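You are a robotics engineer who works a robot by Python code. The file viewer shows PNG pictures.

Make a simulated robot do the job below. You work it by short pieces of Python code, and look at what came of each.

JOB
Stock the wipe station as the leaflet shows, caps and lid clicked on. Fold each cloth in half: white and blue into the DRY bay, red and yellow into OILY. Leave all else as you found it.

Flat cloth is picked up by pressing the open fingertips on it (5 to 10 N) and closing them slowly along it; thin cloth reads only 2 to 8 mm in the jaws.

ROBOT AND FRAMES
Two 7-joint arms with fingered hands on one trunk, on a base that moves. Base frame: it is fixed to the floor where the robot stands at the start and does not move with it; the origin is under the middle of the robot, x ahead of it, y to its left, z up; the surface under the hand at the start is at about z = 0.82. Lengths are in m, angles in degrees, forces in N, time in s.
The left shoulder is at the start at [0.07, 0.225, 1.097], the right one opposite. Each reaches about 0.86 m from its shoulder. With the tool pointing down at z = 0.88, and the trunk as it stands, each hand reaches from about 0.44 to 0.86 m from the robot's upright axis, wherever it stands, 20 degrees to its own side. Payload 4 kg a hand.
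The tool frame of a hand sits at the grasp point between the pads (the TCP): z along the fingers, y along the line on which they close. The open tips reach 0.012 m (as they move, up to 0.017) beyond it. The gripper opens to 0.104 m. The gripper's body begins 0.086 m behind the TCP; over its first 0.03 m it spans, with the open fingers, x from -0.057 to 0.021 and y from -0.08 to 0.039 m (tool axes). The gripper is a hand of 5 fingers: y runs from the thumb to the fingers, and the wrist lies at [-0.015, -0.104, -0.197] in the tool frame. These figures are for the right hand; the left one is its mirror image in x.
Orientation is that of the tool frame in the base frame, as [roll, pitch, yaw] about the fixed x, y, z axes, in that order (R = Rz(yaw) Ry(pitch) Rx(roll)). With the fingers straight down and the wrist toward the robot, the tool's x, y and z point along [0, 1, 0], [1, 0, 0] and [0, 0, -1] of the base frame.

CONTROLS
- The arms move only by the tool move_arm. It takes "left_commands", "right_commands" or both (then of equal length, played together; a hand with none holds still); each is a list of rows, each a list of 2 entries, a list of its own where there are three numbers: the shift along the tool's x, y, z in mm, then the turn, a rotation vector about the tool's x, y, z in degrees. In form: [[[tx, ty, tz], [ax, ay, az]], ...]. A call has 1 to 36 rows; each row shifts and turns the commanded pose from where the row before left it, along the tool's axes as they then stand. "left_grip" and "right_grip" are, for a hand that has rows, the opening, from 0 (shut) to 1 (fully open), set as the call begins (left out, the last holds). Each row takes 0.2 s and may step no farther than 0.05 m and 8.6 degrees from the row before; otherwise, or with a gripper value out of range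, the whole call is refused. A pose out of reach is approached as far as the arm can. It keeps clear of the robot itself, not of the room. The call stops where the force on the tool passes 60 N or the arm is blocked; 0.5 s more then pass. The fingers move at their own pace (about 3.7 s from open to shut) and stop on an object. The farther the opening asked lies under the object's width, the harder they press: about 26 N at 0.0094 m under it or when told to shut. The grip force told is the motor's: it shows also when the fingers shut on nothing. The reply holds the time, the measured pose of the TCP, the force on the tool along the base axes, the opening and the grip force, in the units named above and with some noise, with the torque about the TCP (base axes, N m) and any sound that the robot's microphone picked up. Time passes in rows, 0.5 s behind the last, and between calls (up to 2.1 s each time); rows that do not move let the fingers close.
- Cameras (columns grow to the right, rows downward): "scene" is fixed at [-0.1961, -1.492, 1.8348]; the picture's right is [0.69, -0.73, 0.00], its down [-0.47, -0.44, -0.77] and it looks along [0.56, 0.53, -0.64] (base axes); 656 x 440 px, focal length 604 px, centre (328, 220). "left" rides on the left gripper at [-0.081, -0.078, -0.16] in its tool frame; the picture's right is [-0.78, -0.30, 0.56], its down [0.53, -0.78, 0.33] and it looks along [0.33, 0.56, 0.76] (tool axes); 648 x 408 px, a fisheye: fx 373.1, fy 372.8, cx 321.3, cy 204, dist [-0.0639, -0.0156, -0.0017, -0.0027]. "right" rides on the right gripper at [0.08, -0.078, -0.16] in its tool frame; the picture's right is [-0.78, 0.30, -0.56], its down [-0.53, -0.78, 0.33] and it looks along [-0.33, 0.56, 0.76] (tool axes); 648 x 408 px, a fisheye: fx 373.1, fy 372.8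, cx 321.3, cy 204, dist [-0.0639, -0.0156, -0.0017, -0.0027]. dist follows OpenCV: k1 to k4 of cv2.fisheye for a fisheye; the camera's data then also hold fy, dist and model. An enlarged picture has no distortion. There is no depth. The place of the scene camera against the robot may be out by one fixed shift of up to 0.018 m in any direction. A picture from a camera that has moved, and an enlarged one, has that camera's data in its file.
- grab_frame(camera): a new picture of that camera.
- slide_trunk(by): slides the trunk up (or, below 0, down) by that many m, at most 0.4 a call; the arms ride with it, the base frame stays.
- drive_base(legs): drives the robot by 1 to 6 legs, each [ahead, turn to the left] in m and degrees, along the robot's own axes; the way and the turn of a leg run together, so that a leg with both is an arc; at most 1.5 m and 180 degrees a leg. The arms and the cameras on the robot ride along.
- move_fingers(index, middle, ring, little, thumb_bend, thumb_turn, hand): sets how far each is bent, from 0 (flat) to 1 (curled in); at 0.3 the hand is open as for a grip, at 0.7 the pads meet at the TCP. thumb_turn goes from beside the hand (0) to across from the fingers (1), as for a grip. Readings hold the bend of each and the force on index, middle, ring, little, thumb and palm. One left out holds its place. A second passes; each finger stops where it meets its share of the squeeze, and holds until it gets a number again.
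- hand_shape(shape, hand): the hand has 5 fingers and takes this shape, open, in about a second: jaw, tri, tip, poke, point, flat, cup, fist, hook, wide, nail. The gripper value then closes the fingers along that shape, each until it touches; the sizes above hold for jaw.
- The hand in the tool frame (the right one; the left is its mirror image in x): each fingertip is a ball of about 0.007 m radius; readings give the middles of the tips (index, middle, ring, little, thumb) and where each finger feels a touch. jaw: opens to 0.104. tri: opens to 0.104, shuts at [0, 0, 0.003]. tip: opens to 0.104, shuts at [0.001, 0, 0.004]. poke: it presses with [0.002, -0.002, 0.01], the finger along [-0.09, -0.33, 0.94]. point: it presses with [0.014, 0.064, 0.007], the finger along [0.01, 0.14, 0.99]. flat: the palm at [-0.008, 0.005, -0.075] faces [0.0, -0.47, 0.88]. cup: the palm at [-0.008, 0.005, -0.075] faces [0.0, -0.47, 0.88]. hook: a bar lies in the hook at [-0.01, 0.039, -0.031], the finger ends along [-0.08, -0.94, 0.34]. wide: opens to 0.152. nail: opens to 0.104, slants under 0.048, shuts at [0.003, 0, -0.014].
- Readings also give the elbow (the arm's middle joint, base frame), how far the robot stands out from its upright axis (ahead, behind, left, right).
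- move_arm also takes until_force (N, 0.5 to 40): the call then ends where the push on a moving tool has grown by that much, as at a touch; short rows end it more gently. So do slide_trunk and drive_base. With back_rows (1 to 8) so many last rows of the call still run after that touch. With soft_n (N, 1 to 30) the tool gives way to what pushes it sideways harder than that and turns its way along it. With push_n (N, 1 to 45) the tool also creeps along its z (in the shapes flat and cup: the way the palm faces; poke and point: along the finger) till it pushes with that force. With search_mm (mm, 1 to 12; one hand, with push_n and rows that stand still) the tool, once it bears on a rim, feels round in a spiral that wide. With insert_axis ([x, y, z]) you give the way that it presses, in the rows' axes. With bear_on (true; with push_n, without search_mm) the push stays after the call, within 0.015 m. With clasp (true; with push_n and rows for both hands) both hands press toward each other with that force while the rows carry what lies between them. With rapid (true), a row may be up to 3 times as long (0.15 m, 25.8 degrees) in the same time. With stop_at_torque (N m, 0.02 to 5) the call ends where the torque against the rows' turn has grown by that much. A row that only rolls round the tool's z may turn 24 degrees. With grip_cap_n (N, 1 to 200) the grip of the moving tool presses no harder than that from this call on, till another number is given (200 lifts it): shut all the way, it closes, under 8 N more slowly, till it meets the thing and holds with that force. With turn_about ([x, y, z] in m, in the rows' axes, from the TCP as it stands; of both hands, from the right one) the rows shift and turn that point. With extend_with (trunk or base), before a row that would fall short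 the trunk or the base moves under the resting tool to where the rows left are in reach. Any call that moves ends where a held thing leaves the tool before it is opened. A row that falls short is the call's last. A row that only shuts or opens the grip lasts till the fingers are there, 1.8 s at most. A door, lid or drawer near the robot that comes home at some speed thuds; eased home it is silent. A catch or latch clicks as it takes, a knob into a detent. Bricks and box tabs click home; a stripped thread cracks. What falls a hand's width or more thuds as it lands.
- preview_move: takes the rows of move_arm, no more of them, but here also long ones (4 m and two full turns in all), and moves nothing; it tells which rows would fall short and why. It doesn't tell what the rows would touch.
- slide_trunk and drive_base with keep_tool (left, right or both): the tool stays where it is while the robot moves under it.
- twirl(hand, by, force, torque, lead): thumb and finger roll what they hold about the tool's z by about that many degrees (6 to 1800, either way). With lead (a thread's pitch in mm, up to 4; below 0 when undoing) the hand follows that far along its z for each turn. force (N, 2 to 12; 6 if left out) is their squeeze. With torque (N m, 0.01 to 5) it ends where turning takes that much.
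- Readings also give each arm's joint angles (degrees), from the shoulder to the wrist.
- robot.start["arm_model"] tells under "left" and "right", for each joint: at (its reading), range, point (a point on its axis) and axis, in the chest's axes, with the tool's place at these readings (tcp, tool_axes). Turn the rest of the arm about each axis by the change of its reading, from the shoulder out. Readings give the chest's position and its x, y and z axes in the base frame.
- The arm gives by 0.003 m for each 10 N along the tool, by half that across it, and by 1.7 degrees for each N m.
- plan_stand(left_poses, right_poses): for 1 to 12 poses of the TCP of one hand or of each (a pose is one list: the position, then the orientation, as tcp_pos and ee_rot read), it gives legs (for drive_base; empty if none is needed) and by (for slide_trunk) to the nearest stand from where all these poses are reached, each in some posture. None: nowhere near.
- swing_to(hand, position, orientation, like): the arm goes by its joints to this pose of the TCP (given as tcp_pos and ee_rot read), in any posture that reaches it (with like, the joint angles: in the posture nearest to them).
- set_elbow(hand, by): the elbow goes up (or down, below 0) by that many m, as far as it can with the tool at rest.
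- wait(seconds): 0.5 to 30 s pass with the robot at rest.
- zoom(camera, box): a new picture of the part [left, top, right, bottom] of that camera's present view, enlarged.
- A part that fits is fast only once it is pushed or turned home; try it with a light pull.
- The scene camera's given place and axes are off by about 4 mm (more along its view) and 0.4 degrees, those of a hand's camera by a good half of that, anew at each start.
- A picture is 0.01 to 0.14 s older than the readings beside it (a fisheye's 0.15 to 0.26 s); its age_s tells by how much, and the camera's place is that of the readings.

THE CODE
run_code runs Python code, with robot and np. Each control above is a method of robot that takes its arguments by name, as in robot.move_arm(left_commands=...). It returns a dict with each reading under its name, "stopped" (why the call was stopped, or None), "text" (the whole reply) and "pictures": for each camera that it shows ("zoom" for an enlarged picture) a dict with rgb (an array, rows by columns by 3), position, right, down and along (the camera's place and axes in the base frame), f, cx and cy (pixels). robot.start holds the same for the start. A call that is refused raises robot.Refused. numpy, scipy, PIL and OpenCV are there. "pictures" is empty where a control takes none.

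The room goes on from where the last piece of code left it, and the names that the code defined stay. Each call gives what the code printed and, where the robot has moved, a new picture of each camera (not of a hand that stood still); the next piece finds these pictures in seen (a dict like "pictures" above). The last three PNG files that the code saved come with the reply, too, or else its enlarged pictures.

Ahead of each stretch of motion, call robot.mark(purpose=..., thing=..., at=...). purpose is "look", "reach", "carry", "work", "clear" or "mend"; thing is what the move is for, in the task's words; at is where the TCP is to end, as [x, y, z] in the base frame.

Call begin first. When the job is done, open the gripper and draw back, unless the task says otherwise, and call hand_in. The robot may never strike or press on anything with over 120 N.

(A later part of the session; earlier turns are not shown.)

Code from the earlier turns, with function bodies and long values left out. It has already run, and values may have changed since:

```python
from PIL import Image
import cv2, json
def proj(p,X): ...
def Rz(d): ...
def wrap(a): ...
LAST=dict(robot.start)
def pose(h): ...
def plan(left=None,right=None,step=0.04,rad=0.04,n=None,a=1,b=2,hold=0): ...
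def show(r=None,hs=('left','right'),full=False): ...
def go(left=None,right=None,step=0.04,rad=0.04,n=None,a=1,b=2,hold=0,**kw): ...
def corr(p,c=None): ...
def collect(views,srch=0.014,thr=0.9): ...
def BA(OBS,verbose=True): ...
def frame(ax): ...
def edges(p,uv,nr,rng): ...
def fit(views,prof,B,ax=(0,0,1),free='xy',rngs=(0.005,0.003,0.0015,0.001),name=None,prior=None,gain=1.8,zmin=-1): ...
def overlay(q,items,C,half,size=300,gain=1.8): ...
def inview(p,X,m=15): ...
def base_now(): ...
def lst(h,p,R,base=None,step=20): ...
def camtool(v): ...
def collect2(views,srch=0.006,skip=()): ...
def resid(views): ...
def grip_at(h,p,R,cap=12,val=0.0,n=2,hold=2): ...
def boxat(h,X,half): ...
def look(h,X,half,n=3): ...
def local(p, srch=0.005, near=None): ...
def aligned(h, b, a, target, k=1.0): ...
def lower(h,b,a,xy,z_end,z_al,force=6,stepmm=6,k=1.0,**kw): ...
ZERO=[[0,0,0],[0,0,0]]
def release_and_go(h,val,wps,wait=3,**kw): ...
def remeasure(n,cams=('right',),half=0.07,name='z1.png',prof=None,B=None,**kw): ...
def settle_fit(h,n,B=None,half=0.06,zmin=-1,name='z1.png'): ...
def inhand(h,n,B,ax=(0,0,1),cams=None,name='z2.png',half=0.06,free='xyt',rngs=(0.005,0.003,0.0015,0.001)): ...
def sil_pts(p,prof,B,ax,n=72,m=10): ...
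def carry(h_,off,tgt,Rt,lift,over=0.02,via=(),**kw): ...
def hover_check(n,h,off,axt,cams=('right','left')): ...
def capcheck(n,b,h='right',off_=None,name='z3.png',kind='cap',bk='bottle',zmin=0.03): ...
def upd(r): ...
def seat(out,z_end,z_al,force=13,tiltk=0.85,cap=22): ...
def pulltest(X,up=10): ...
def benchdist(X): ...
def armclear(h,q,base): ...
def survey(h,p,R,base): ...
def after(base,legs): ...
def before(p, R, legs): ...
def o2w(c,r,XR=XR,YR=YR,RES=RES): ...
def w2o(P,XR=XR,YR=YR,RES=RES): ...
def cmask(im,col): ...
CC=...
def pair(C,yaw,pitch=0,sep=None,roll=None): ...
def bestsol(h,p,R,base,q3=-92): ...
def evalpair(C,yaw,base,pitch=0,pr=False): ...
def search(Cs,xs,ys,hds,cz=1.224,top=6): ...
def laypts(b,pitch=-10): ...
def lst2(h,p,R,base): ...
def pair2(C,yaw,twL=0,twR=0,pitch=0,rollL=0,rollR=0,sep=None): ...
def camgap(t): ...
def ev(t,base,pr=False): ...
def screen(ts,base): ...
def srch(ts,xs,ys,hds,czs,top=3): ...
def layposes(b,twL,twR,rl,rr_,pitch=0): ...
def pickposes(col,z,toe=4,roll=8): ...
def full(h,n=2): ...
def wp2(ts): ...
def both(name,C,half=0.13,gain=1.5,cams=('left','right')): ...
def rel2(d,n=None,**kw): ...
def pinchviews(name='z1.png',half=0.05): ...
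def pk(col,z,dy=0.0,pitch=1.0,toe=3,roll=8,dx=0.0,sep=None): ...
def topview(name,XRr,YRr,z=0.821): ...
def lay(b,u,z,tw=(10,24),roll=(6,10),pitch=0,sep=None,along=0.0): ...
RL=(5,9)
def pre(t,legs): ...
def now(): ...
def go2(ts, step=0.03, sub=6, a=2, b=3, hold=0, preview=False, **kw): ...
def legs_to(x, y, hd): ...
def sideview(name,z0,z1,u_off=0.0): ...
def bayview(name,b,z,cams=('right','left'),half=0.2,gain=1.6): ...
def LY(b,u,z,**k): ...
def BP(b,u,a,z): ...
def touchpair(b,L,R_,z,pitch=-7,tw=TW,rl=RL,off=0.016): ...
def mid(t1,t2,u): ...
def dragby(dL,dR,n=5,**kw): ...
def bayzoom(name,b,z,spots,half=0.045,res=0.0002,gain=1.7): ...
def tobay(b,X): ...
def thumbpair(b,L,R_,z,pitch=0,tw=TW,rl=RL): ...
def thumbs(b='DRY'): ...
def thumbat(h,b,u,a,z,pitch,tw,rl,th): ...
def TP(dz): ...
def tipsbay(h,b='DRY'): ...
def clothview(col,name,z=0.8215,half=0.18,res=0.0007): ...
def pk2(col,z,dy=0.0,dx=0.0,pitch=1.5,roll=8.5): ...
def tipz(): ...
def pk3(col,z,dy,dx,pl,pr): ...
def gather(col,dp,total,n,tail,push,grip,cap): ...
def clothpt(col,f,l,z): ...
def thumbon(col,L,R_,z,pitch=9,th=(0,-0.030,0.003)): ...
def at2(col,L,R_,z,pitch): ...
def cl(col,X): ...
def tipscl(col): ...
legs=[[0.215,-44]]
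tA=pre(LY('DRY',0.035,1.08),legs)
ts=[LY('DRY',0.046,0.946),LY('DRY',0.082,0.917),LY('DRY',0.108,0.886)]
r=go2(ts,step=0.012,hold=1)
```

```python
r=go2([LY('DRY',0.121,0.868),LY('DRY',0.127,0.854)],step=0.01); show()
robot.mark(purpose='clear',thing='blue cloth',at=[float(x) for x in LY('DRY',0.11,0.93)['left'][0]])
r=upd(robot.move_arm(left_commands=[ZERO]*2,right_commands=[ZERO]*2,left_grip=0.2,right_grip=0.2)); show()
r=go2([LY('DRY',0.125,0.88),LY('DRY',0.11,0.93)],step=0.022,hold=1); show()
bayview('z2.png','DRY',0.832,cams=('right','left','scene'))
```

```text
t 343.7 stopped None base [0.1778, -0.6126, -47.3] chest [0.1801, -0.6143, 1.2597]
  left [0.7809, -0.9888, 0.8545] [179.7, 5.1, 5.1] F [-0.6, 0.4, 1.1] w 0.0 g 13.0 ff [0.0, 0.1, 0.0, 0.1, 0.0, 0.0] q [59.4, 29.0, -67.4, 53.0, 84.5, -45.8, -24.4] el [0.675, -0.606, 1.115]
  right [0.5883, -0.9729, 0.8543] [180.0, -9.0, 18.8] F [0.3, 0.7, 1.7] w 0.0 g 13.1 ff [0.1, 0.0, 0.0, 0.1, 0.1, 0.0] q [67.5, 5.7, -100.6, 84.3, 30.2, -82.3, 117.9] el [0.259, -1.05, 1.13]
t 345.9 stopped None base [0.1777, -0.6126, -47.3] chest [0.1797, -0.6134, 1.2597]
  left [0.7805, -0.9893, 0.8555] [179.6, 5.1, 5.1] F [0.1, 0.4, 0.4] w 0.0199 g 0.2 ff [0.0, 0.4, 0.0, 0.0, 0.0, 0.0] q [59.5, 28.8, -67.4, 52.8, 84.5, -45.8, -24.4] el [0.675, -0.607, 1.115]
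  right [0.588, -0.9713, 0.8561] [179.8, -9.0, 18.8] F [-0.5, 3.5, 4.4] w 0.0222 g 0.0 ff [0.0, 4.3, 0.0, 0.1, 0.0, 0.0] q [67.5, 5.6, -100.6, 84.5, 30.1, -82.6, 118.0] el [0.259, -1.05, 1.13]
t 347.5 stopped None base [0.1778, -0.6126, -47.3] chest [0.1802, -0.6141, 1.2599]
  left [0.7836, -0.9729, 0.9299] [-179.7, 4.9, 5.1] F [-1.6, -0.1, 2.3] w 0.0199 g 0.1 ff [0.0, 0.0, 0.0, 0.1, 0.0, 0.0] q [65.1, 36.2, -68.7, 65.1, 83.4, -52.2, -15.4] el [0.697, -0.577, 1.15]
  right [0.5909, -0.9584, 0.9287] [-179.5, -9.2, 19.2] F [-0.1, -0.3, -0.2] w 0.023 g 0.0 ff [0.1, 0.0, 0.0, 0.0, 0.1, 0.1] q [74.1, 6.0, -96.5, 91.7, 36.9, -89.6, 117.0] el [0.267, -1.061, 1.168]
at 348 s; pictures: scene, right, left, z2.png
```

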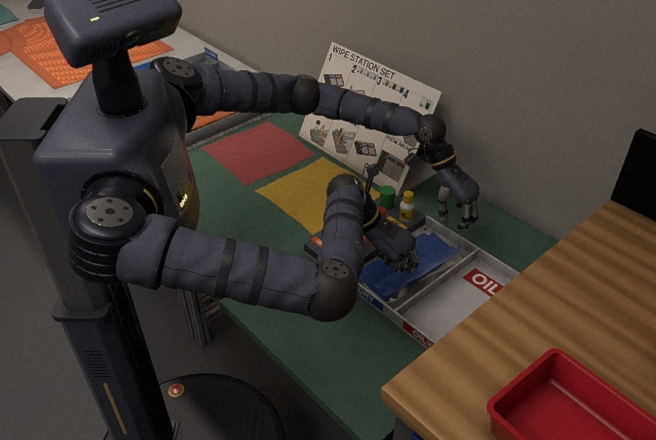

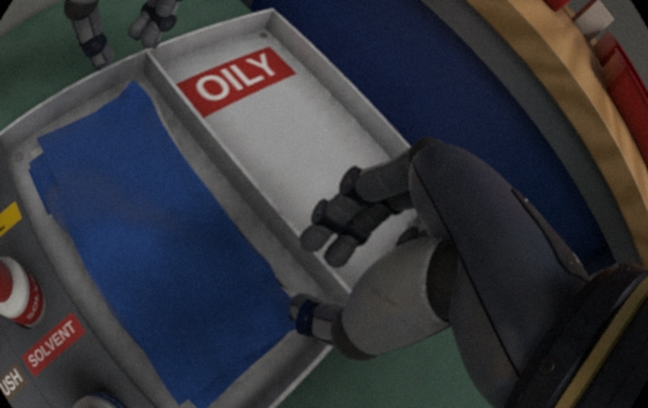

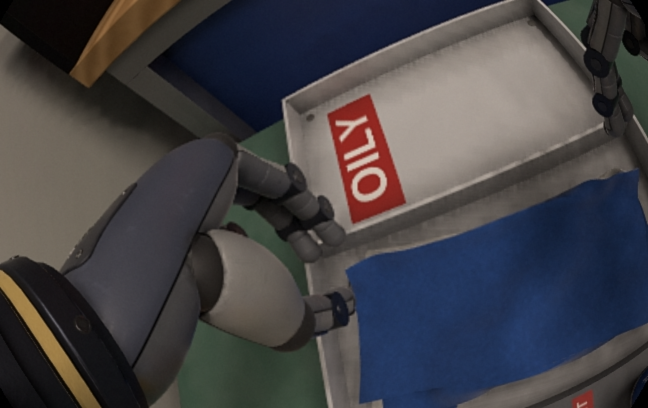

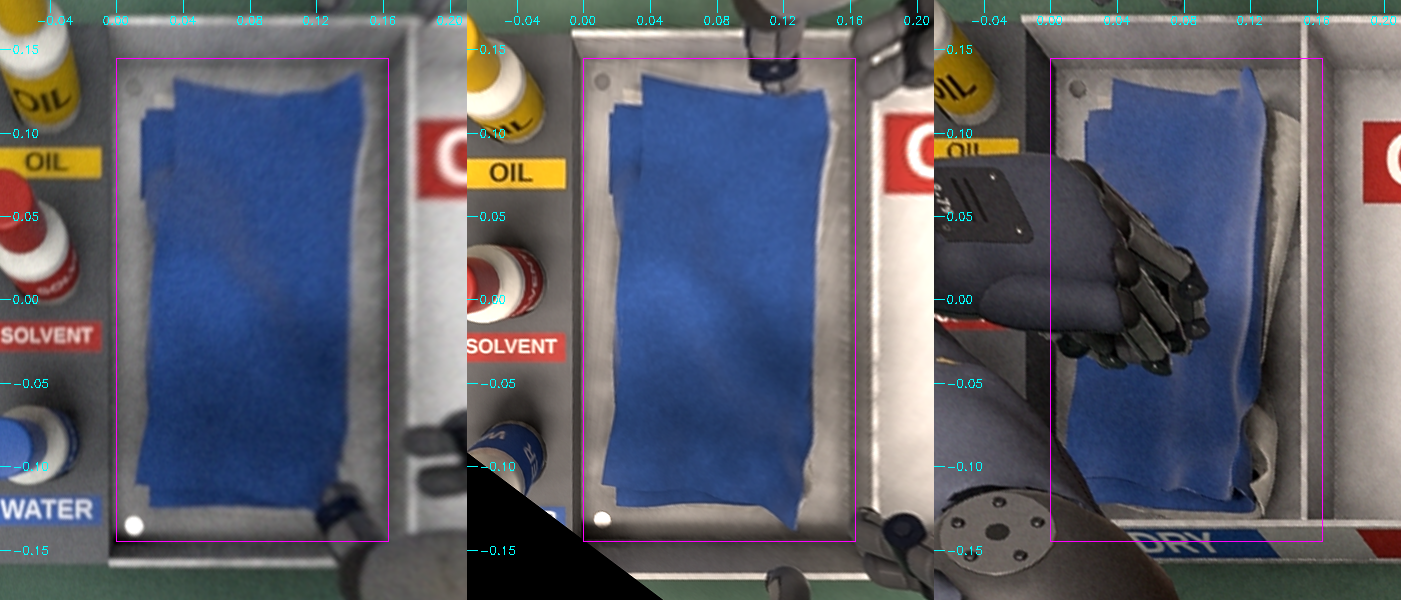

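```python
def handclear(t):
    out=[]
    for h in t:
        s=1 if h=='right' else -1
        P=np.array([[s*x,y,z] for x in(-0.058,0.024) for y,z in((0.03,0.011),(0.045,-0.03),(0.045,-0.10),(-0.08,-0.116))])
        out.append(round(float(benchdist(t[h][0]+P@t[h][1].T).min()),3))
    return out
res=[]
for tw in((10,24),(15,28),(12,20)):
    ts=[lay('OILY',u,z,tw,RL,sep=0.193) for u,z in((0.035,1.0),(0.016,0.956),(0.118,0.848))]
    print(tw,handclear(ts[2]),round(camgap(ts[2]),3))
    for x in(0.15,0.18):
        for y in(-0.66,-0.70,-0.74,-0.78):
            for hd in(-45,-52,-60):
                res.append((round(float(min(ev(t,(x,y,hd,1.26)) for t in ts)),1),tw,x,y,hd))
res.sort(reverse=True); print(res[:14])
```

```text
(10, 24) [0.027, 0.008] 0.095
(15, 28) [0.026, 0.005] 0.1
(12, 20) [0.027, 0.012] 0.087
[(18.1, (15, 28), 0.18, -0.66, -60), (15.3, (12, 20), 0.18, -0.66, -60), (14.3, (10, 24), 0.18, -0.66, -60), (13.2, (15, 28), 0.18, -0.7, -60), (13.2, (10, 24), 0.18, -0.7, -60), (12.0, (12, 20), 0.18, -0.7, -52), (11.7, (12, 20), 0.18, -0.7, -60), (10.8, (10, 24), 0.18, -0.7, -52), (9.9, (15, 28), 0.18, -0.7, -52), (9.6, (15, 28), 0.15, -0.7, -60), (8.4, (12, 20), 0.18, -0.74, -60), (8.1, (10, 24), 0.15, -0.7, -60), (7.5, (10, 24), 0.18, -0.74, -60), (6.7, (15, 28), 0.15, -0.74, -60)]
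at 348 s; pictures: none, as the robot has not moved
```

```python
res=[]
for tw,pt in(((15,28),0),((15,26),8),((20,28),8)):
    ts=[lay('OILY',u,z,tw,RL,pitch=pt,sep=0.193) for u,z in((0.03,0.99),(0.016,0.956),(0.118,0.848))]
    print(tw,pt,handclear(ts[2]),round(camgap(ts[2]),3))
    for y in(-0.63,-0.66,-0.69):
        for hd in(-55,-61,-67):
            for cz in(1.26,):
                res.append((round(float(min(ev(t,(0.18,y,hd,cz)) for t in ts)),1),tw,pt,y,hd,cz))
res.sort(reverse=True); print(res[:12])
_,tw,pt,y,hd,cz=res[0]
for u,z in((0.03,1.08),(0.03,0.99),(0.016,0.956),(0.118,0.848)): print(u,z); ev(lay('OILY',u,z,tw,RL,pitch=pt,sep=0.193),(0.18,y,hd,cz),True)
print(LAST.get('stands out'),[ (k,v) for k,v in LAST.items() if 'out' in k])
```

```text
(15, 28) 0 [0.026, 0.005] 0.1
(15, 26) 8 [0.031, 0.015] 0.096
(20, 28) 8 [0.031, 0.013] 0.098
[(18.8, (20, 28), 8, -0.66, -55, 1.26), (16.8, (15, 28), 0, -0.66, -61, 1.26), (16.7, (20, 28), 8, -0.63, -61, 1.26), (14.4, (20, 28), 8, -0.66, -61, 1.26), (14.4, (15, 26), 8, -0.66, -55, 1.26), (14.4, (15, 26), 8, -0.69, -55, 1.26), (14.3, (15, 28), 0, -0.69, -61, 1.26), (14.1, (20, 28), 8, -0.69, -55, 1.26), (14.1, (15, 26), 8, -0.63, -61, 1.26), (13.6, (15, 26), 8, -0.66, -61, 1.26), (13.5, (15, 28), 0, -0.69, -55, 1.26), (11.6, (20, 28), 8, -0.69, -61, 1.26)]
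0.03 1.08
    left D=0.504 [  99.   53. -104.   84.   94.  -39.   13.] m43 elbow [ 0.73 -0.62  1.29] [0.583, 0.309, 0.184]
    right D=0.474 [ 97.   0. -98.  92.  53. -89. 108.] m23 elbow [ 0.24 -1.1   1.3 ] [0.205, 0.21, 0.168]
0.03 0.99
    left D=0.512 [  90.   51. -106.   81.   90.  -29.   14.] m40 elbow [ 0.73 -0.63  1.25] [0.564, 0.266, 0.155]
    right D=0.482 [ 80.   0. -94.  90.  35. -91. 105.] m23 elbow [ 0.24 -1.1   1.2 ] [0.113, 0.118, 0.136]
0.016 0.956
    left D=0.511 [ 74.  53. -88.  81.  81. -33.  12.] m59 elbow [ 0.73 -0.61  1.2 ] [0.566, 0.269, 0.168]
    right D=0.488 [ 73.  -1. -94.  88.  29. -92. 104.] m21 elbow [ 0.24 -1.09  1.16] [0.091, 0.096, 0.149]
0.118 0.848
    left D=0.608 [  71.   27. -100.   44.  109.  -21.  -13.] m42 elbow [ 0.68 -0.75  1.16] [0.42, 0.156, 0.066]
    right D=0.543 [  67.    4. -100.   71.   24.  -69.  102.] m26 elbow [ 0.21 -1.1   1.13] [0.069, 0.065, 0.047]
[0.73, 0.27, 0.48, 0.31] [('stands out', [0.73, 0.27, 0.48, 0.31]), ("left joints allow a turn about the tool's z of", [40.0, -130.0]), ("right joints allow a turn about the tool's z of", [90.0, -200.0])]
at 348 s; pictures: none, as the robot has not moved
```

```python
TWO=(17,27); 
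def LO(u,z,pitch=8,**k): return lay('OILY',u,z,TWO,RL,pitch=pitch,sep=0.193,**k)
b0=base_now(); res=[]
ts=[pk2('red',0.834,0,pitch=-2),pk2('red',0.834,-0.036,pitch=3),pk2('red',0.97,-0.036,pitch=3)]
for L in(0,-0.04,-0.08):
    for t in(55,62,70,78):
        b=after(b0,[[L,t]]); res.append((round(float(min(ev(x,b) for x in ts)),1),[[L,t]],np.round(b,3)))
for t in(70,85,100):
    for L in(0.05,0.10):
        for t2 in(-10,-25,-40):
            lg=[[-0.08,t],[L,t2]]; b=after(b0,lg)
            if b[0]<=0.185 and 0<b[2]<30: res.append((round(float(min(ev(x,b) for x in ts)),1),lg,np.round(b,3)))
res.sort(key=lambda x:-x[0])
for x in res[:12]: print(x)
print([x for x in res if len(x[1])==1][:4])
```

```text
(15.0, [[0, 62]], array([ 0.18 , -0.614, 14.804,  1.26 ]))
(12.6, [[-0.08, 70], [0.05, -10]], array([ 0.154, -0.583, 12.804,  1.26 ]))
(10.5, [[0, 55]], array([ 0.18 , -0.614,  7.804,  1.26 ]))
(10.5, [[-0.08, 85], [0.05, -25]], array([ 0.152, -0.587, 12.804,  1.26 ]))
(9.1, [[-0.04, 55]], array([ 0.144, -0.601,  7.804,  1.26 ]))
(8.7, [[-0.08, 100], [0.05, -40]], array([ 0.151, -0.591, 12.804,  1.26 ]))
(-3.8, [[-0.04, 62]], array([ 0.144, -0.603, 14.804,  1.26 ]))
(-99.0, [[0, 70]], array([ 0.18 , -0.614, 22.804,  1.26 ]))
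(-99.0, [[0, 78]], array([ 0.18 , -0.614, 30.804,  1.26 ]))
(-99.0, [[-0.04, 70]], array([ 0.143, -0.606, 22.804,  1.26 ]))
(-99.0, [[-0.04, 78]], array([ 0.144, -0.609, 30.804,  1.26 ]))
(-99.0, [[-0.08, 55]], array([ 0.108, -0.588,  7.804,  1.26 ]))
[(15.0, [[0, 62]], array([ 0.18 , -0.614, 14.804,  1.26 ])), (10.5, [[0, 55]], array([ 0.18 , -0.614,  7.804,  1.26 ])), (9.1, [[-0.04, 55]], array([ 0.144, -0.601,  7.804,  1.26 ])), (-3.8, [[-0.04, 62]], array([ 0.144, -0.603, 14.804,  1.26 ]))]
at 348 s; pictures: none, as the robot has not moved
```

```python
legs=[[0,60.5]]; b=after(base_now(),legs)
for t in ts: ev(t,b,True)
tH=pk2('red',1.0,-0.16,pitch=-2); ev(tH,b,True)
tA=pre(tH,legs); print([tA[h][0].round(3) for h in tA],[round(float(np.linalg.norm(tA[h][0][:2]-np.array(b[:2]))),3) for h in tA])
t=now(); m=mid(t,tA,0.25); u1={h:(np.r_[m[h][0][:2],0.99],m[h][1]) for h in m}
assert go2([u1,tA],preview=True)
```

```text
left D=0.609 [ 70.  33. -97.  44. 115. -34. -25.] m41 elbow [ 0.42 -0.16  1.16] [0.777, 0.988, 1.01]
    right D=0.583 [  69.   -4. -101.   56.   38.  -63.  101.] m18 elbow [ 0.59 -0.7   1.14] [0.368, 0.456, 0.742]
    left D=0.572 [  70.   43. -101.   61.  114.  -24.  -22.] m46 elbow [ 0.38 -0.12  1.17] [0.777, 1.026, 1.013]
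    right D=0.561 [  66.   -4. -102.   65.   29.  -71.  109.] m19 elbow [ 0.58 -0.71  1.12] [0.368, 0.451, 0.745]
    left D=0.530 [  87.   51. -104.   76.  104.  -34.   -4.] m43 elbow [ 0.35 -0.09  1.24] [0.777, 1.037, 1.013]
    right D=0.518 [ 78.   1. -93.  80.  37. -85. 104.] m23 elbow [ 0.61 -0.73  1.19] [0.368, 0.449, 0.752]
    left D=0.444 [ 74.  72. -81. 100.  90. -49.   5.] m44 elbow [ 0.24 -0.05  1.23] [0.777, 1.048, 1.021]
    right D=0.467 [ 86.  -5. -98.  94.  51. -93. 121.] m17 elbow [ 0.61 -0.69  1.24] [0.368, 0.493, 0.764]
[array([ 0.787, -0.791,  1.   ]), array([ 0.606, -0.863,  1.   ])] [0.632, 0.493]
10 rows every row is in reach
at 348 s; pictures: scene
```

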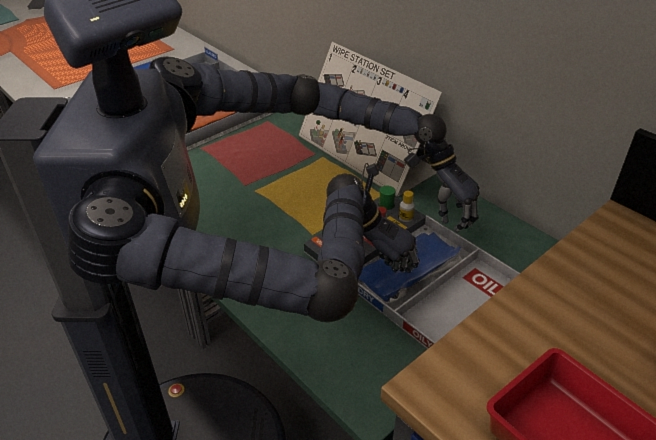

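```python
robot.mark(purpose='reach',thing='red cloth',at=[float(x) for x in pk2('red',0.834)['left'][0]])
r=go2([u1,tA],step=0.03,left_grip=0.40,right_grip=0.40); show()
assert not r['stopped']
r=upd(robot.drive_base(legs=legs)); show()
```

```text
t 350.3 stopped None base [0.1778, -0.6126, -47.3] chest [0.1802, -0.614, 1.2611]
  left [0.7856, -0.7906, 0.9995] [-178.2, 8.5, 19.5] F [0.2, -0.4, 0.8] w 0.039 g 0.1 ff [0.1, 0.0, 0.0, 0.1, 0.0, 0.0] q [60.7, 70.5, -65.1, 100.2, 85.7, -53.0, 5.1] el [0.694, -0.39, 1.206]
  right [0.6058, -0.863, 0.9994] [-178.1, -8.3, 24.7] F [-0.6, 0.6, 2.6] w 0.0413 g 0.1 ff [0.0, 0.0, 0.0, 0.1, 0.0, 0.1] q [78.6, -4.8, -90.9, 93.5, 43.6, -99.2, 115.9] el [0.315, -1.021, 1.196]
t 353.7 stopped None base [0.1829, -0.6107, 13.8] chest [0.18, -0.6127, 1.2611]
  left [0.6296, -0.1707, 0.9991] [-178.2, 8.5, 80.3] F [-0.5, 0.0, 0.8] w 0.039 g 0.0 ff [0.0, 0.0, 0.1, 0.0, 0.0, 0.0] q [60.6, 70.5, -65.1, 100.2, 85.6, -53.0, 5.2] el [0.235, -0.055, 1.206]
  right [0.6048, -0.3627, 0.9997] [-178.1, -8.3, 85.5] F [-1.3, -0.6, 2.0] w 0.0413 g 0.2 ff [0.0, 0.1, 0.1, 0.0, 0.0, 0.1] q [78.5, -4.8, -90.8, 93.5, 43.5, -99.3, 115.8] el [0.601, -0.694, 1.196]
at 354 s; pictures: scene, right, left
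```

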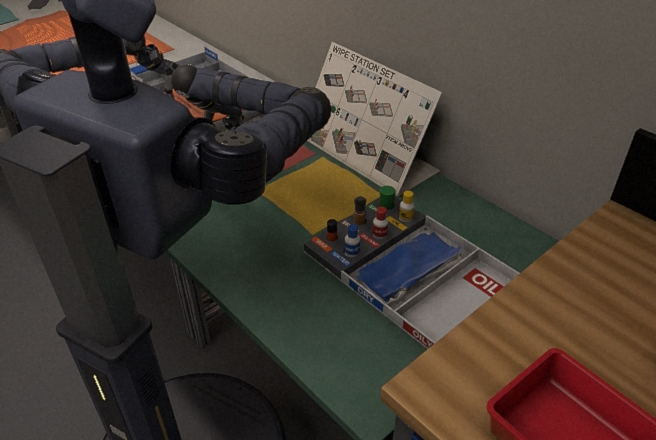

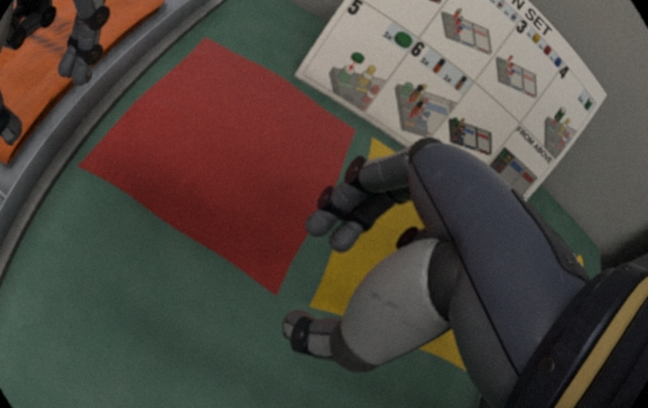

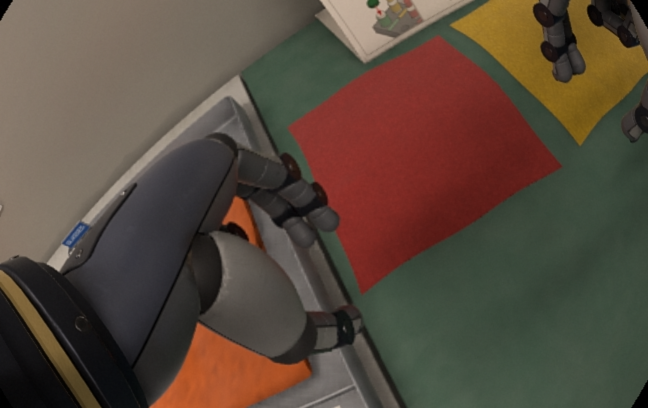

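```python
def clothview2(col,name,z=0.8215,half=0.18,res=0.0007):
    c,yaw=CC[col]; Q=Rz(yaw); ims=[]; out=[]
    for cam,g in(('right',1.6),('left',1.4)):
        v=corr(look(cam,np.r_[c,z],0.19,2))
        f=np.arange(half,-half,-res); l=np.arange(half,-half,-res); Lf,Ff=np.meshgrid(l,f)
        X=np.r_[c,z]+Ff[...,None]*Q[:,0]+Lf[...,None]*Q[:,1]; uv=proj(v,X.reshape(-1,3)).reshape(*Ff.shape,2).astype(np.float32)
        im=cv2.remap(np.clip(v['rgb']*g,0,255).astype(np.uint8),uv[...,0],uv[...,1],cv2.INTER_CUBIC)
        m=cmask(im,col); n_,lab=cv2.connectedComponents(m.astype(np.uint8)); k=lab[len(f)//2,len(l)//2]; m=(lab==k)&(k>0)
        d={}
        for nm,ll in(('L',0.095),('M',0),('R',-0.095)):
            j=int((half-ll)/res); w=np.where(m[:,j])[0]
            if len(w): d[nm]=(round(f[w.min()],4),round(f[w.max()],4))
        for nm,ff in(('far',0.095),('mid',0),('near',-0.095)):
            i=int((half-ff)/res); w=np.where(m[i])[0]
            if len(w): d[nm]=(round(l[w.min()],4),round(l[w.max()],4))
        print(cam,{k:tuple(map(float,x)) for k,x in d.items()}); out.append(d)
        a=int((half-0.125)/res); b=int((half+0.125)/res); o=im.copy(); cv2.rectangle(o,(a,a),(b,b),(255,255,255),1); cv2.line(o,(0,(a+b)//2),(len(l),(a+b)//2),(255,255,255),1)
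        ims.append(cv2.addWeighted(im,0.5,o,0.5,0))
    Image.fromarray(np.hstack(ims)).save(name); return out
o=clothview2('red','z1.png',half=0.2)
```

```text
right {'L': (0.1244, -0.1227), 'M': (0.1321, -0.122), 'R': (0.1244, -0.1241), 'far': (0.1237, -0.1227), 'mid': (0.1258, -0.1269), 'near': (0.1265, -0.1206)}
left {'L': (0.1251, -0.1227), 'M': (0.1321, -0.122), 'R': (0.1244, -0.1248), 'far': (0.1237, -0.1234), 'mid': (0.1272, -0.1283), 'near': (0.1265, -0.1206)}
at 354 s; pictures: z1.png
```

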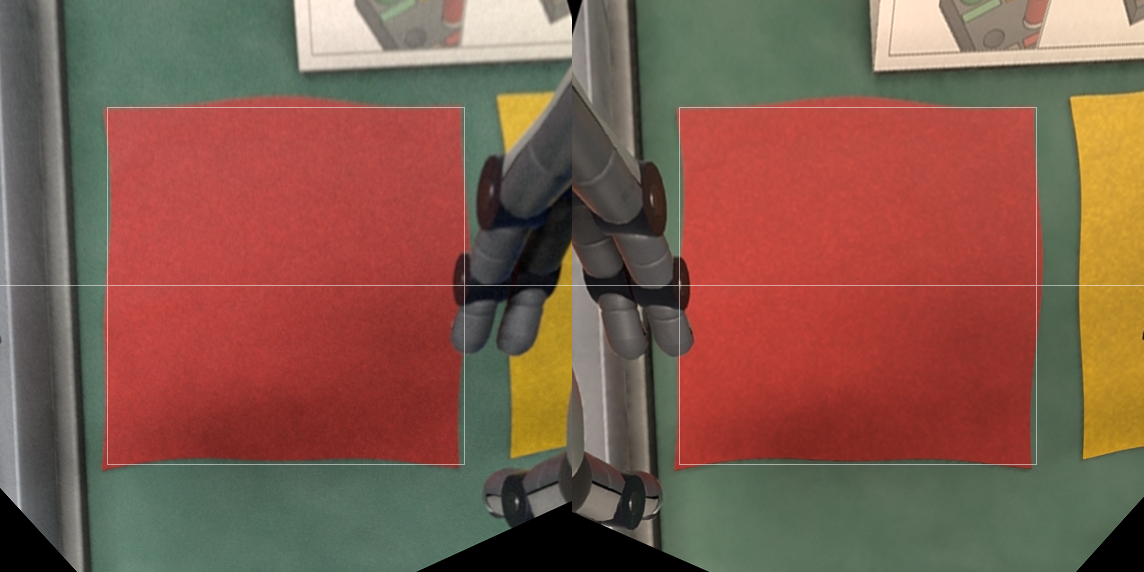

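```python
DX=-0.007
ts=[pk2('red',0.885,-0.015,DX,pitch=-2),pk2('red',0.855,0.001,DX,pitch=-2),pk2('red',0.8375,0.001,DX,pitch=-2)]
assert go2(ts,preview=True)
r=go2(ts,step=0.03,b=4); show()
r=upd(robot.move_arm(left_commands=[ZERO]*5,right_commands=[ZERO]*5,push_n=6.5)); show(); print(tipz()); print(tipscl('red'))
```

```text
11 rows every row is in reach
t 356.9 stopped None base [0.1829, -0.6107, 13.8] chest [0.1803, -0.613, 1.2602]
  left [0.7905, -0.2013, 0.8379] [-178.0, 8.7, 79.8] F [0.8, -1.6, 0.8] w 0.039 g 0.1 ff [0.0, 0.0, 0.0, 0.1, 0.0, 0.1] q [58.2, 31.3, -64.9, 46.2, 85.4, -45.0, -19.4] el [0.403, -0.167, 1.114]
  right [0.766, -0.3949, 0.8368] [-178.0, -8.4, 85.0] F [-1.1, -0.5, 1.3] w 0.0413 g 0.1 ff [0.0, 0.0, 0.0, 0.0, 0.0, 0.0] q [67.4, -1.7, -98.1, 59.3, 35.8, -65.4, 100.3] el [0.588, -0.716, 1.131]
t 358.4 stopped None base [0.1829, -0.6107, 13.8] chest [0.179, -0.6139, 1.2603]
  left [0.7903, -0.2026, 0.8342] [-178.5, 8.6, 79.7] F [0.2, -0.5, 7.0] w 0.0406 g 0.0 ff [0.0, 1.2, 0.0, 0.1, 0.0, 0.1] q [57.6, 31.0, -64.6, 45.8, 85.5, -44.2, -20.1] el [0.403, -0.169, 1.111]
  right [0.7657, -0.3949, 0.8346] [-178.4, -8.4, 85.1] F [1.4, -1.0, 3.9] w 0.0429 g 0.0 ff [0.0, 0.0, 0.0, 0.0, 0.0, 0.1] q [67.0, -2.0, -98.2, 58.6, 35.2, -65.2, 100.5] el [0.587, -0.714, 1.1291]
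{'left': array([0.8308, 0.8291, 0.8319]), 'right': array([0.8311, 0.8298, 0.8324])}
{'left': [array([0.0265, 0.0961, 0.8291]), array([-0.0293,  0.0906,  0.8319])], 'right': [array([ 0.0298, -0.1115,  0.8298]), array([-0.028 , -0.106 ,  0.8324])]}
at 358 s; pictures: scene, right, left
```

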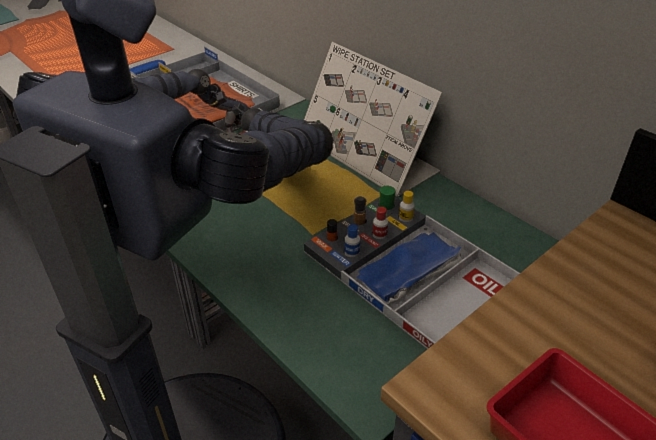

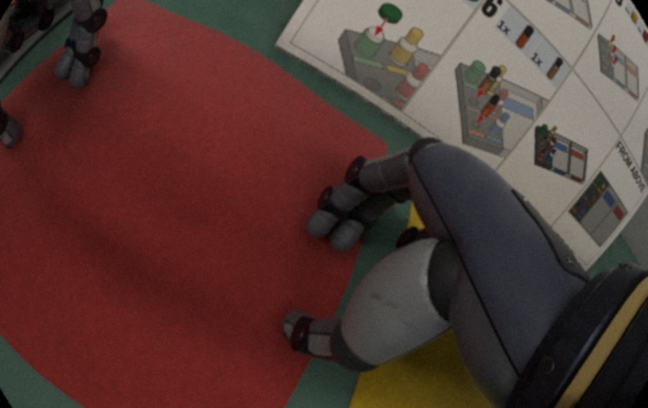

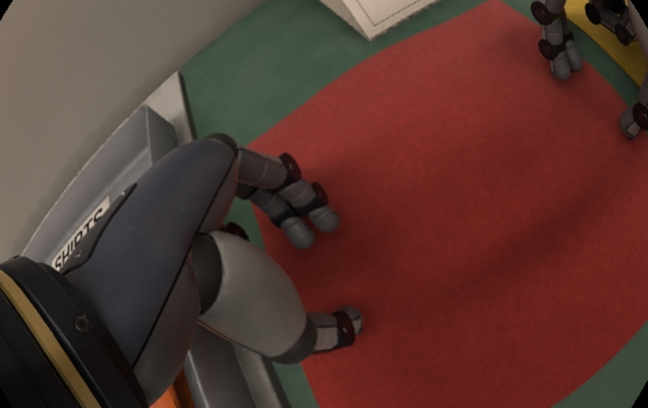

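```python
def dragcl(col,df,n,lead=0,**kw):
    d=Rz(CC[col][1])@[df,0,0]; c=plan(**{h:[(pose(h)[0]+d,pose(h)[1])] for h in('left','right')},n=n)
    return upd(robot.move_arm(**{k:[ZERO]*lead+v for k,v in c.items()},**kw))
robot.mark(purpose='work',thing='red cloth',at=[float(x) for x in clothpt('red',-0.036,0.09,0.834)])
r=dragcl('red',-0.036,8,lead=2,push_n=6); show(); print(tipz()); print(tipscl('red'))
pinchviews(half=0.05); o=clothview('red','z2.png')
```

```text
t 360.7 stopped None base [0.1829, -0.6107, 13.8] chest [0.18, -0.6135, 1.2602]
  left [0.7557, -0.1983, 0.8344] [-178.3, 8.6, 79.7] F [1.8, 0.0, 3.6] w 0.0406 g 0.1 ff [0.1, 0.5, 0.1, 0.1, 0.0, 0.1] q [54.1, 38.7, -65.1, 58.6, 82.6, -43.2, -13.3] el [0.366, -0.139, 1.109]
  right [0.7323, -0.3897, 0.8343] [-178.5, -8.4, 85.1] F [2.5, -3.1, 5.7] w 0.0421 g 0.0 ff [0.0, 0.0, 0.1, 0.0, 0.0, 0.0] q [66.0, -1.4, -98.4, 65.5, 32.4, -70.1, 105.0] el [0.586, -0.718, 1.124]
{'left': array([0.8309, 0.8284, 0.8322]), 'right': array([0.8309, 0.8285, 0.832 ])}
{'left': [array([-0.0093,  0.0954,  0.8284]), array([-0.0642,  0.0903,  0.8322])], 'right': [array([-0.0059, -0.1112,  0.8285]), array([-0.0618, -0.1053,  0.832 ])]}
right {'L': (0.0946, -0.1245), 'M': (0.1023, -0.1245), 'R': (0.0918, -0.1266), 'far': (0.0925, -0.0622), 'mid': (0.1226, -0.128), 'near': (0.1268, -0.121)}
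left {'L': (0.0953, -0.1252), 'M': (0.1023, -0.1245), 'R': (0.0918, -0.1266), 'far': (0.1079, -0.0594), 'mid': (0.1198, -0.0958), 'near': (0.1254, -0.1217)}
at 361 s; pictures: scene, right, left, z1.png, z2.png
```

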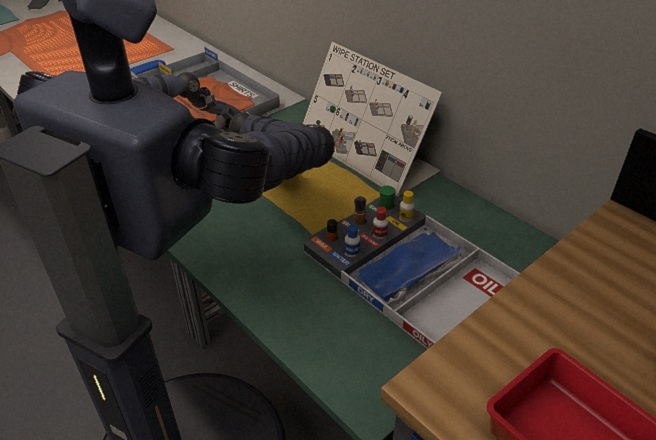

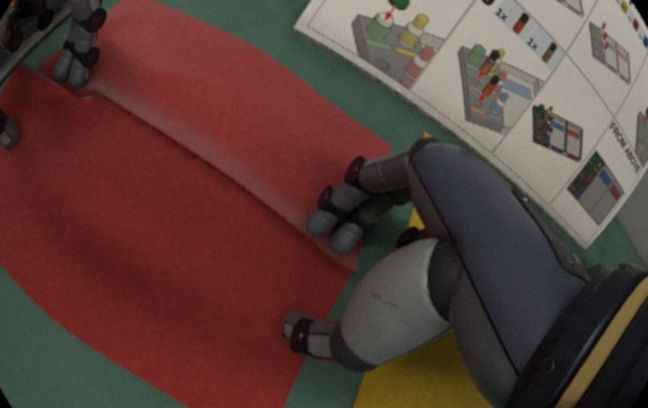

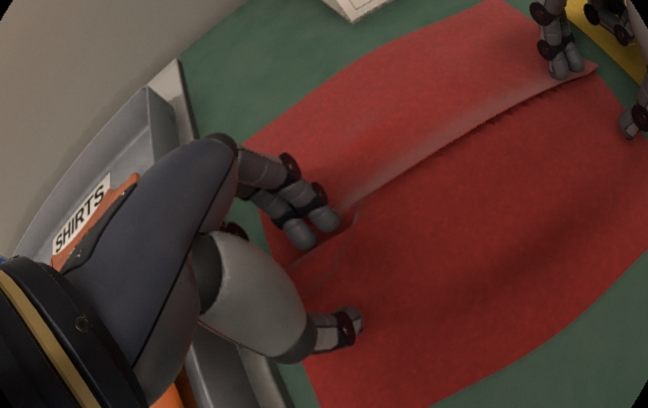

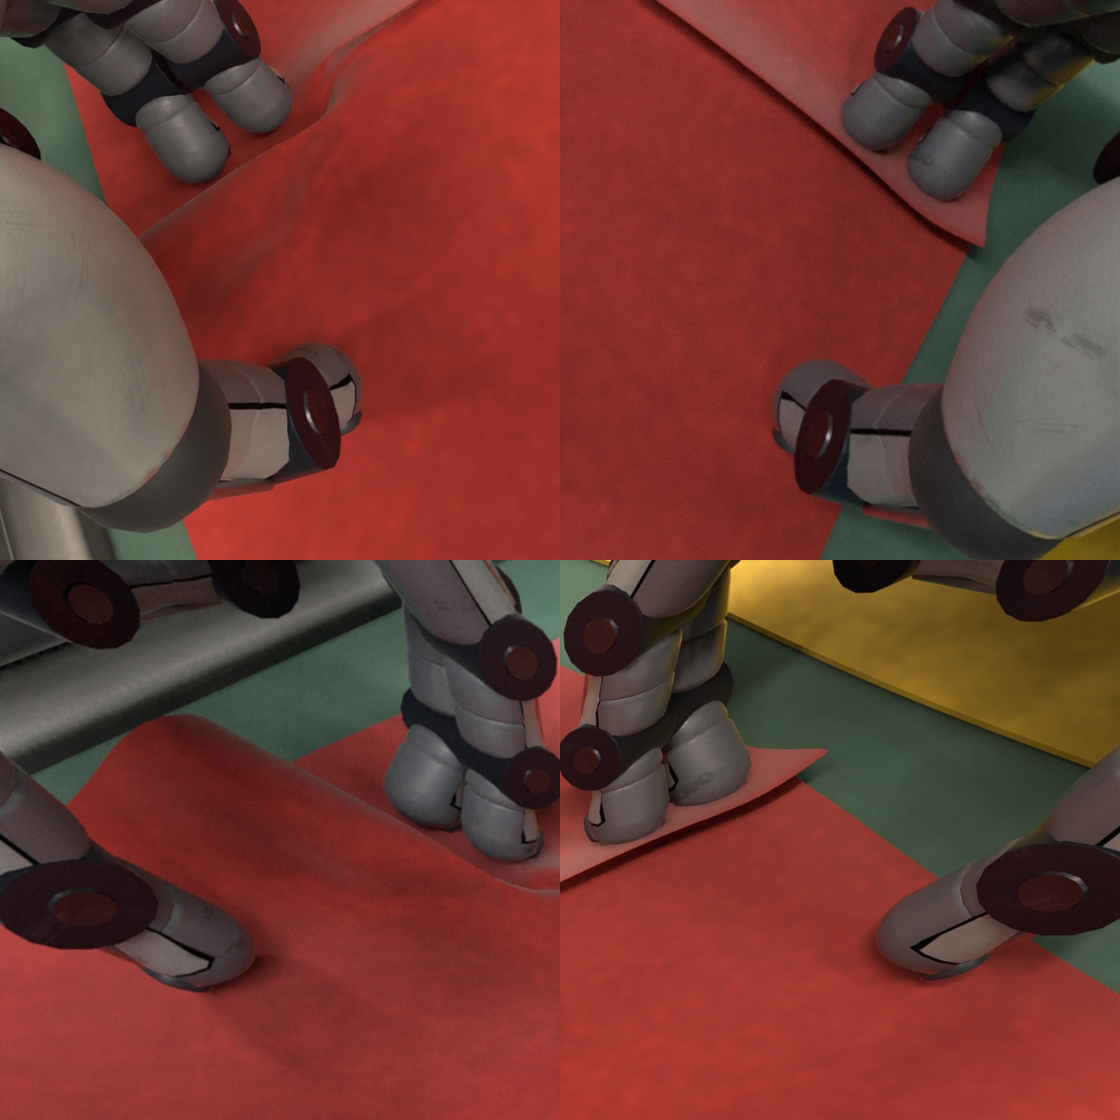

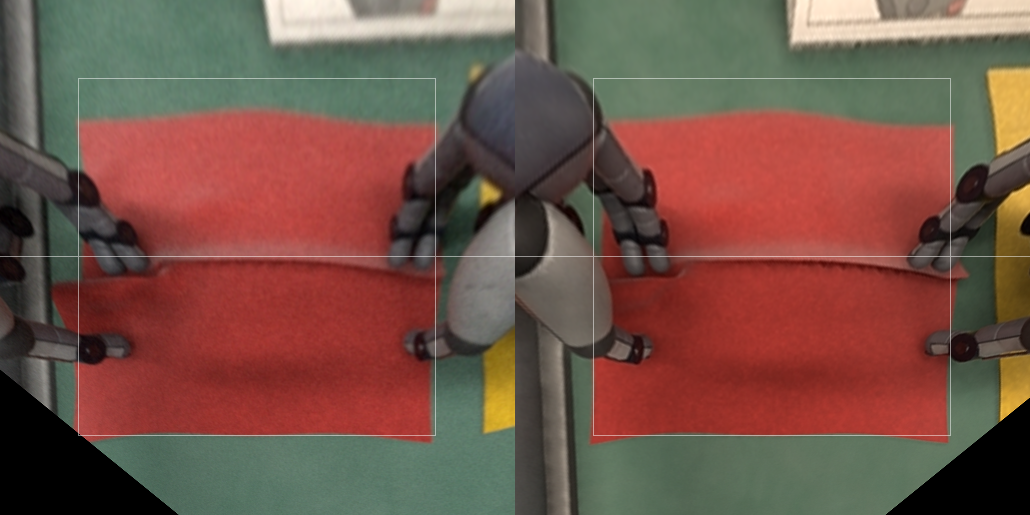

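```python
robot.mark(purpose='mend',thing='red cloth',at=[float(x) for x in clothpt('red',0.018,0.09,0.834)])
t=now(); up={h:(t[h][0]+[0,0,0.005],t[h][1]) for h in t}
ts=[up,pk2('red',0.841,-0.016,DX,pitch=-4.5),pk2('red',0.8365,-0.016,DX,pitch=-4.5)]
r=go(**wp2(ts),step=0.009,rad=0.005)
r=dragcl('red',0.035,7,lead=5,push_n=6); show(); print(tipz()); print(tipscl('red'))
pinchviews(half=0.06); o=clothview('red','z2.png')
```

```text
t 365.1 stopped None base [0.1829, -0.6107, 13.8] chest [0.1764, -0.614, 1.2602]
  left [0.8044, -0.2025, 0.8354] [-175.3, 8.4, 80.2] F [-4.8, 0.1, 7.9] w 0.0406 g 0.1 ff [0.1, 1.3, 0.1, 0.1, 0.0, 0.0] q [61.2, 23.9, -63.0, 33.1, 85.6, -48.3, -25.3] el [0.435, -0.199, 1.119]
  right [0.7766, -0.3953, 0.8362] [-175.2, -8.9, 84.8] F [-4.4, -0.3, 7.7] w 0.0425 g 0.1 ff [0.1, 0.1, 0.0, 0.1, 0.0, 0.1] q [66.4, -2.5, -94.3, 53.8, 38.5, -62.9, 94.0] el [0.585, -0.711, 1.127]
{'left': array([0.8304, 0.8283, 0.8347]), 'right': array([0.8313, 0.8285, 0.8356])}
{'left': [array([0.0411, 0.0981, 0.8283]), array([-0.0155,  0.0925,  0.8347])], 'right': [array([ 0.0392, -0.1102,  0.8285]), array([-0.0172, -0.105 ,  0.8356])]}
right {'L': (0.0981, -0.114), 'M': (0.1065, -0.1217), 'R': (0.1093, -0.1266), 'far': (0.1205, -0.1049), 'mid': (0.1261, -0.1287), 'near': (0.1184, -0.1189)}
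left {'L': (0.0848, -0.1196), 'M': (0.1051, -0.1217), 'R': (0.1079, -0.1245), 'far': (0.0883, -0.1203), 'mid': (0.1156, -0.128), 'near': (0.1289, -0.1189)}
at 365 s; pictures: scene, right, left, z1.png, z2.png
```

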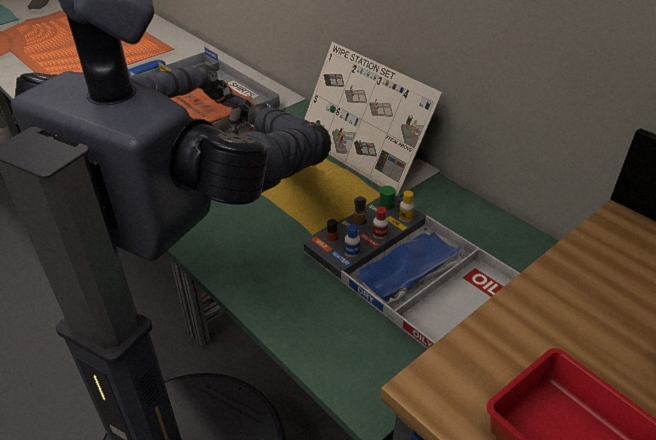

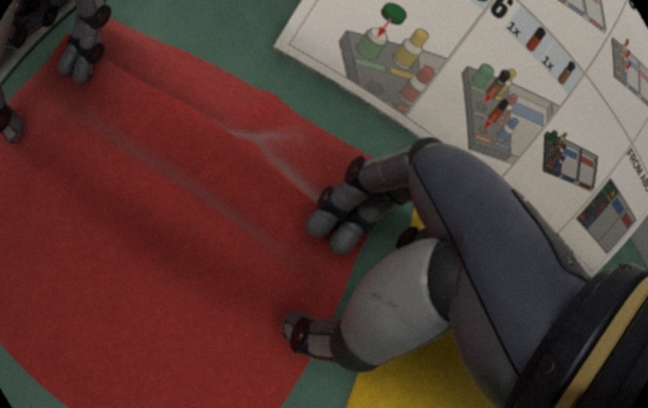

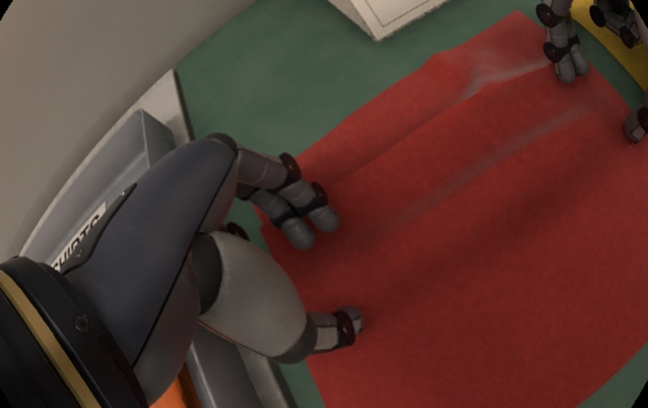

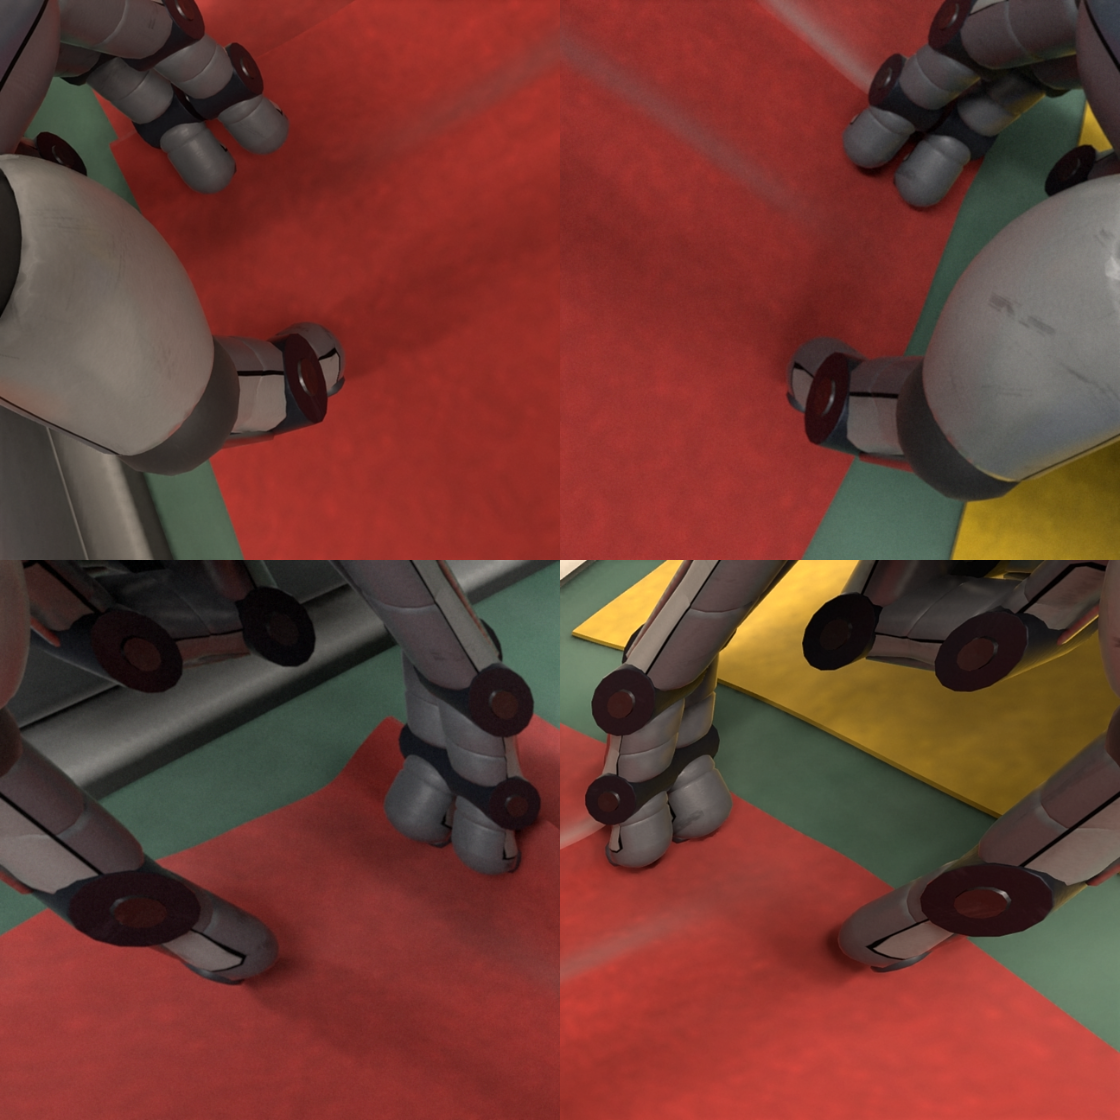

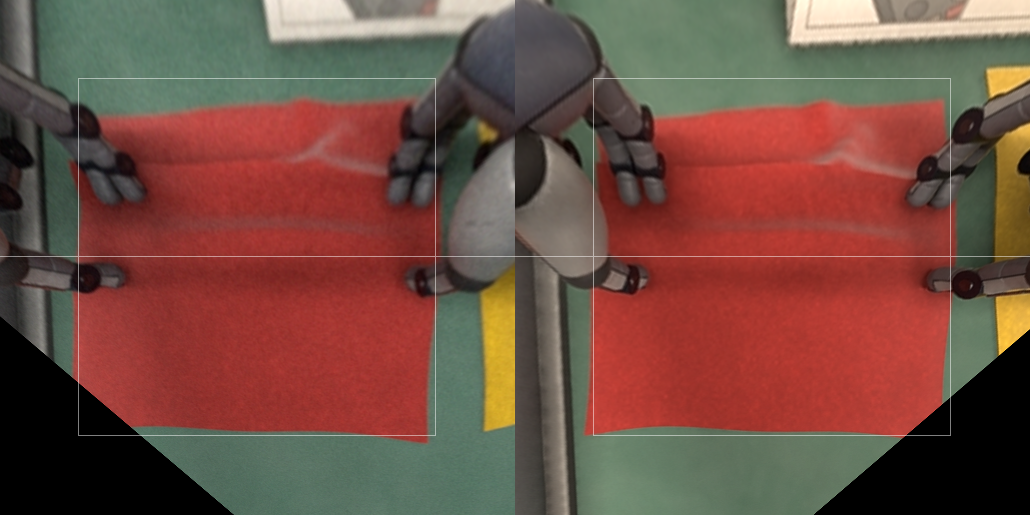

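```python
robot.mark(purpose='work',thing='red cloth',at=[float(x) for x in clothpt('red',-0.002,0.09,0.834)])
t=now(); up={h:(t[h][0]+[0,0,0.005],t[h][1]) for h in t}
r=go(**wp2([up]),n=1,a=0,b=0)
L0,R0=(0.013,0.0915),(0.007,-0.1035)
r=go(**wp2([at2('red',L0,R0,0.839,-2),at2('red',L0,R0,0.8362,-2)]),n=4,left_grip=0.28,right_grip=0.28)
r=upd(robot.move_arm(left_commands=[ZERO]*5,right_commands=[ZERO]*5,push_n=6)); print(tipscl('red'))
r=dragcl('red',-0.016,4,push_n=6); show(); print(tipz()); print(tipscl('red'))
pinchviews(half=0.045); o=clothview('red','z2.png')
```

```text
{'left': [array([0.0363, 0.0974, 0.8279]), array([-0.0088,  0.092 ,  0.832 ])], 'right': [array([ 0.0288, -0.1102,  0.8293]), array([-0.0155, -0.1035,  0.8322])]}
t 370.0 stopped None base [0.183, -0.6106, 13.8] chest [0.1799, -0.6139, 1.2609]
  left [0.7907, -0.202, 0.8351] [-178.3, 8.7, 79.6] F [2.8, -1.5, 6.3] w 0.03 g 0.1 ff [0.1, 1.7, 0.1, 0.0, 0.1, 0.0] q [57.0, 30.6, -62.4, 45.5, 84.2, -45.3, -20.6] el [0.403, -0.171, 1.109]
  right [0.76, -0.3932, 0.8358] [-178.4, -8.5, 85.1] F [3.0, 0.1, 4.7] w 0.03 g 0.1 ff [0.0, 0.0, 0.0, 0.0, 0.0, 0.1] q [63.8, -1.6, -92.6, 60.0, 30.4, -67.9, 98.3] el [0.581, -0.718, 1.115]
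{'left': array([0.832 , 0.8276, 0.8327]), 'right': array([0.8324, 0.8288, 0.8335])}
{'left': [array([0.0233, 0.0958, 0.8276]), array([-0.0229,  0.0912,  0.8327])], 'right': [array([ 0.0196, -0.1101,  0.8288]), array([-0.0275, -0.1042,  0.8335])]}
right {'L': (0.1002, -0.1112), 'M': (0.1044, -0.114), 'R': (0.1037, -0.1182), 'far': (0.1184, -0.1196), 'mid': (0.1373, -0.1273), 'near': (0.1296, -0.1182)}
left {'L': (0.1016, -0.1105), 'M': (0.1058, -0.1133), 'R': (0.1044, -0.1175), 'far': (0.0981, -0.1224), 'mid': (0.1142, -0.1273), 'near': (0.1289, -0.1182)}
at 370 s; pictures: scene, right, left, z1.png, z2.png
```

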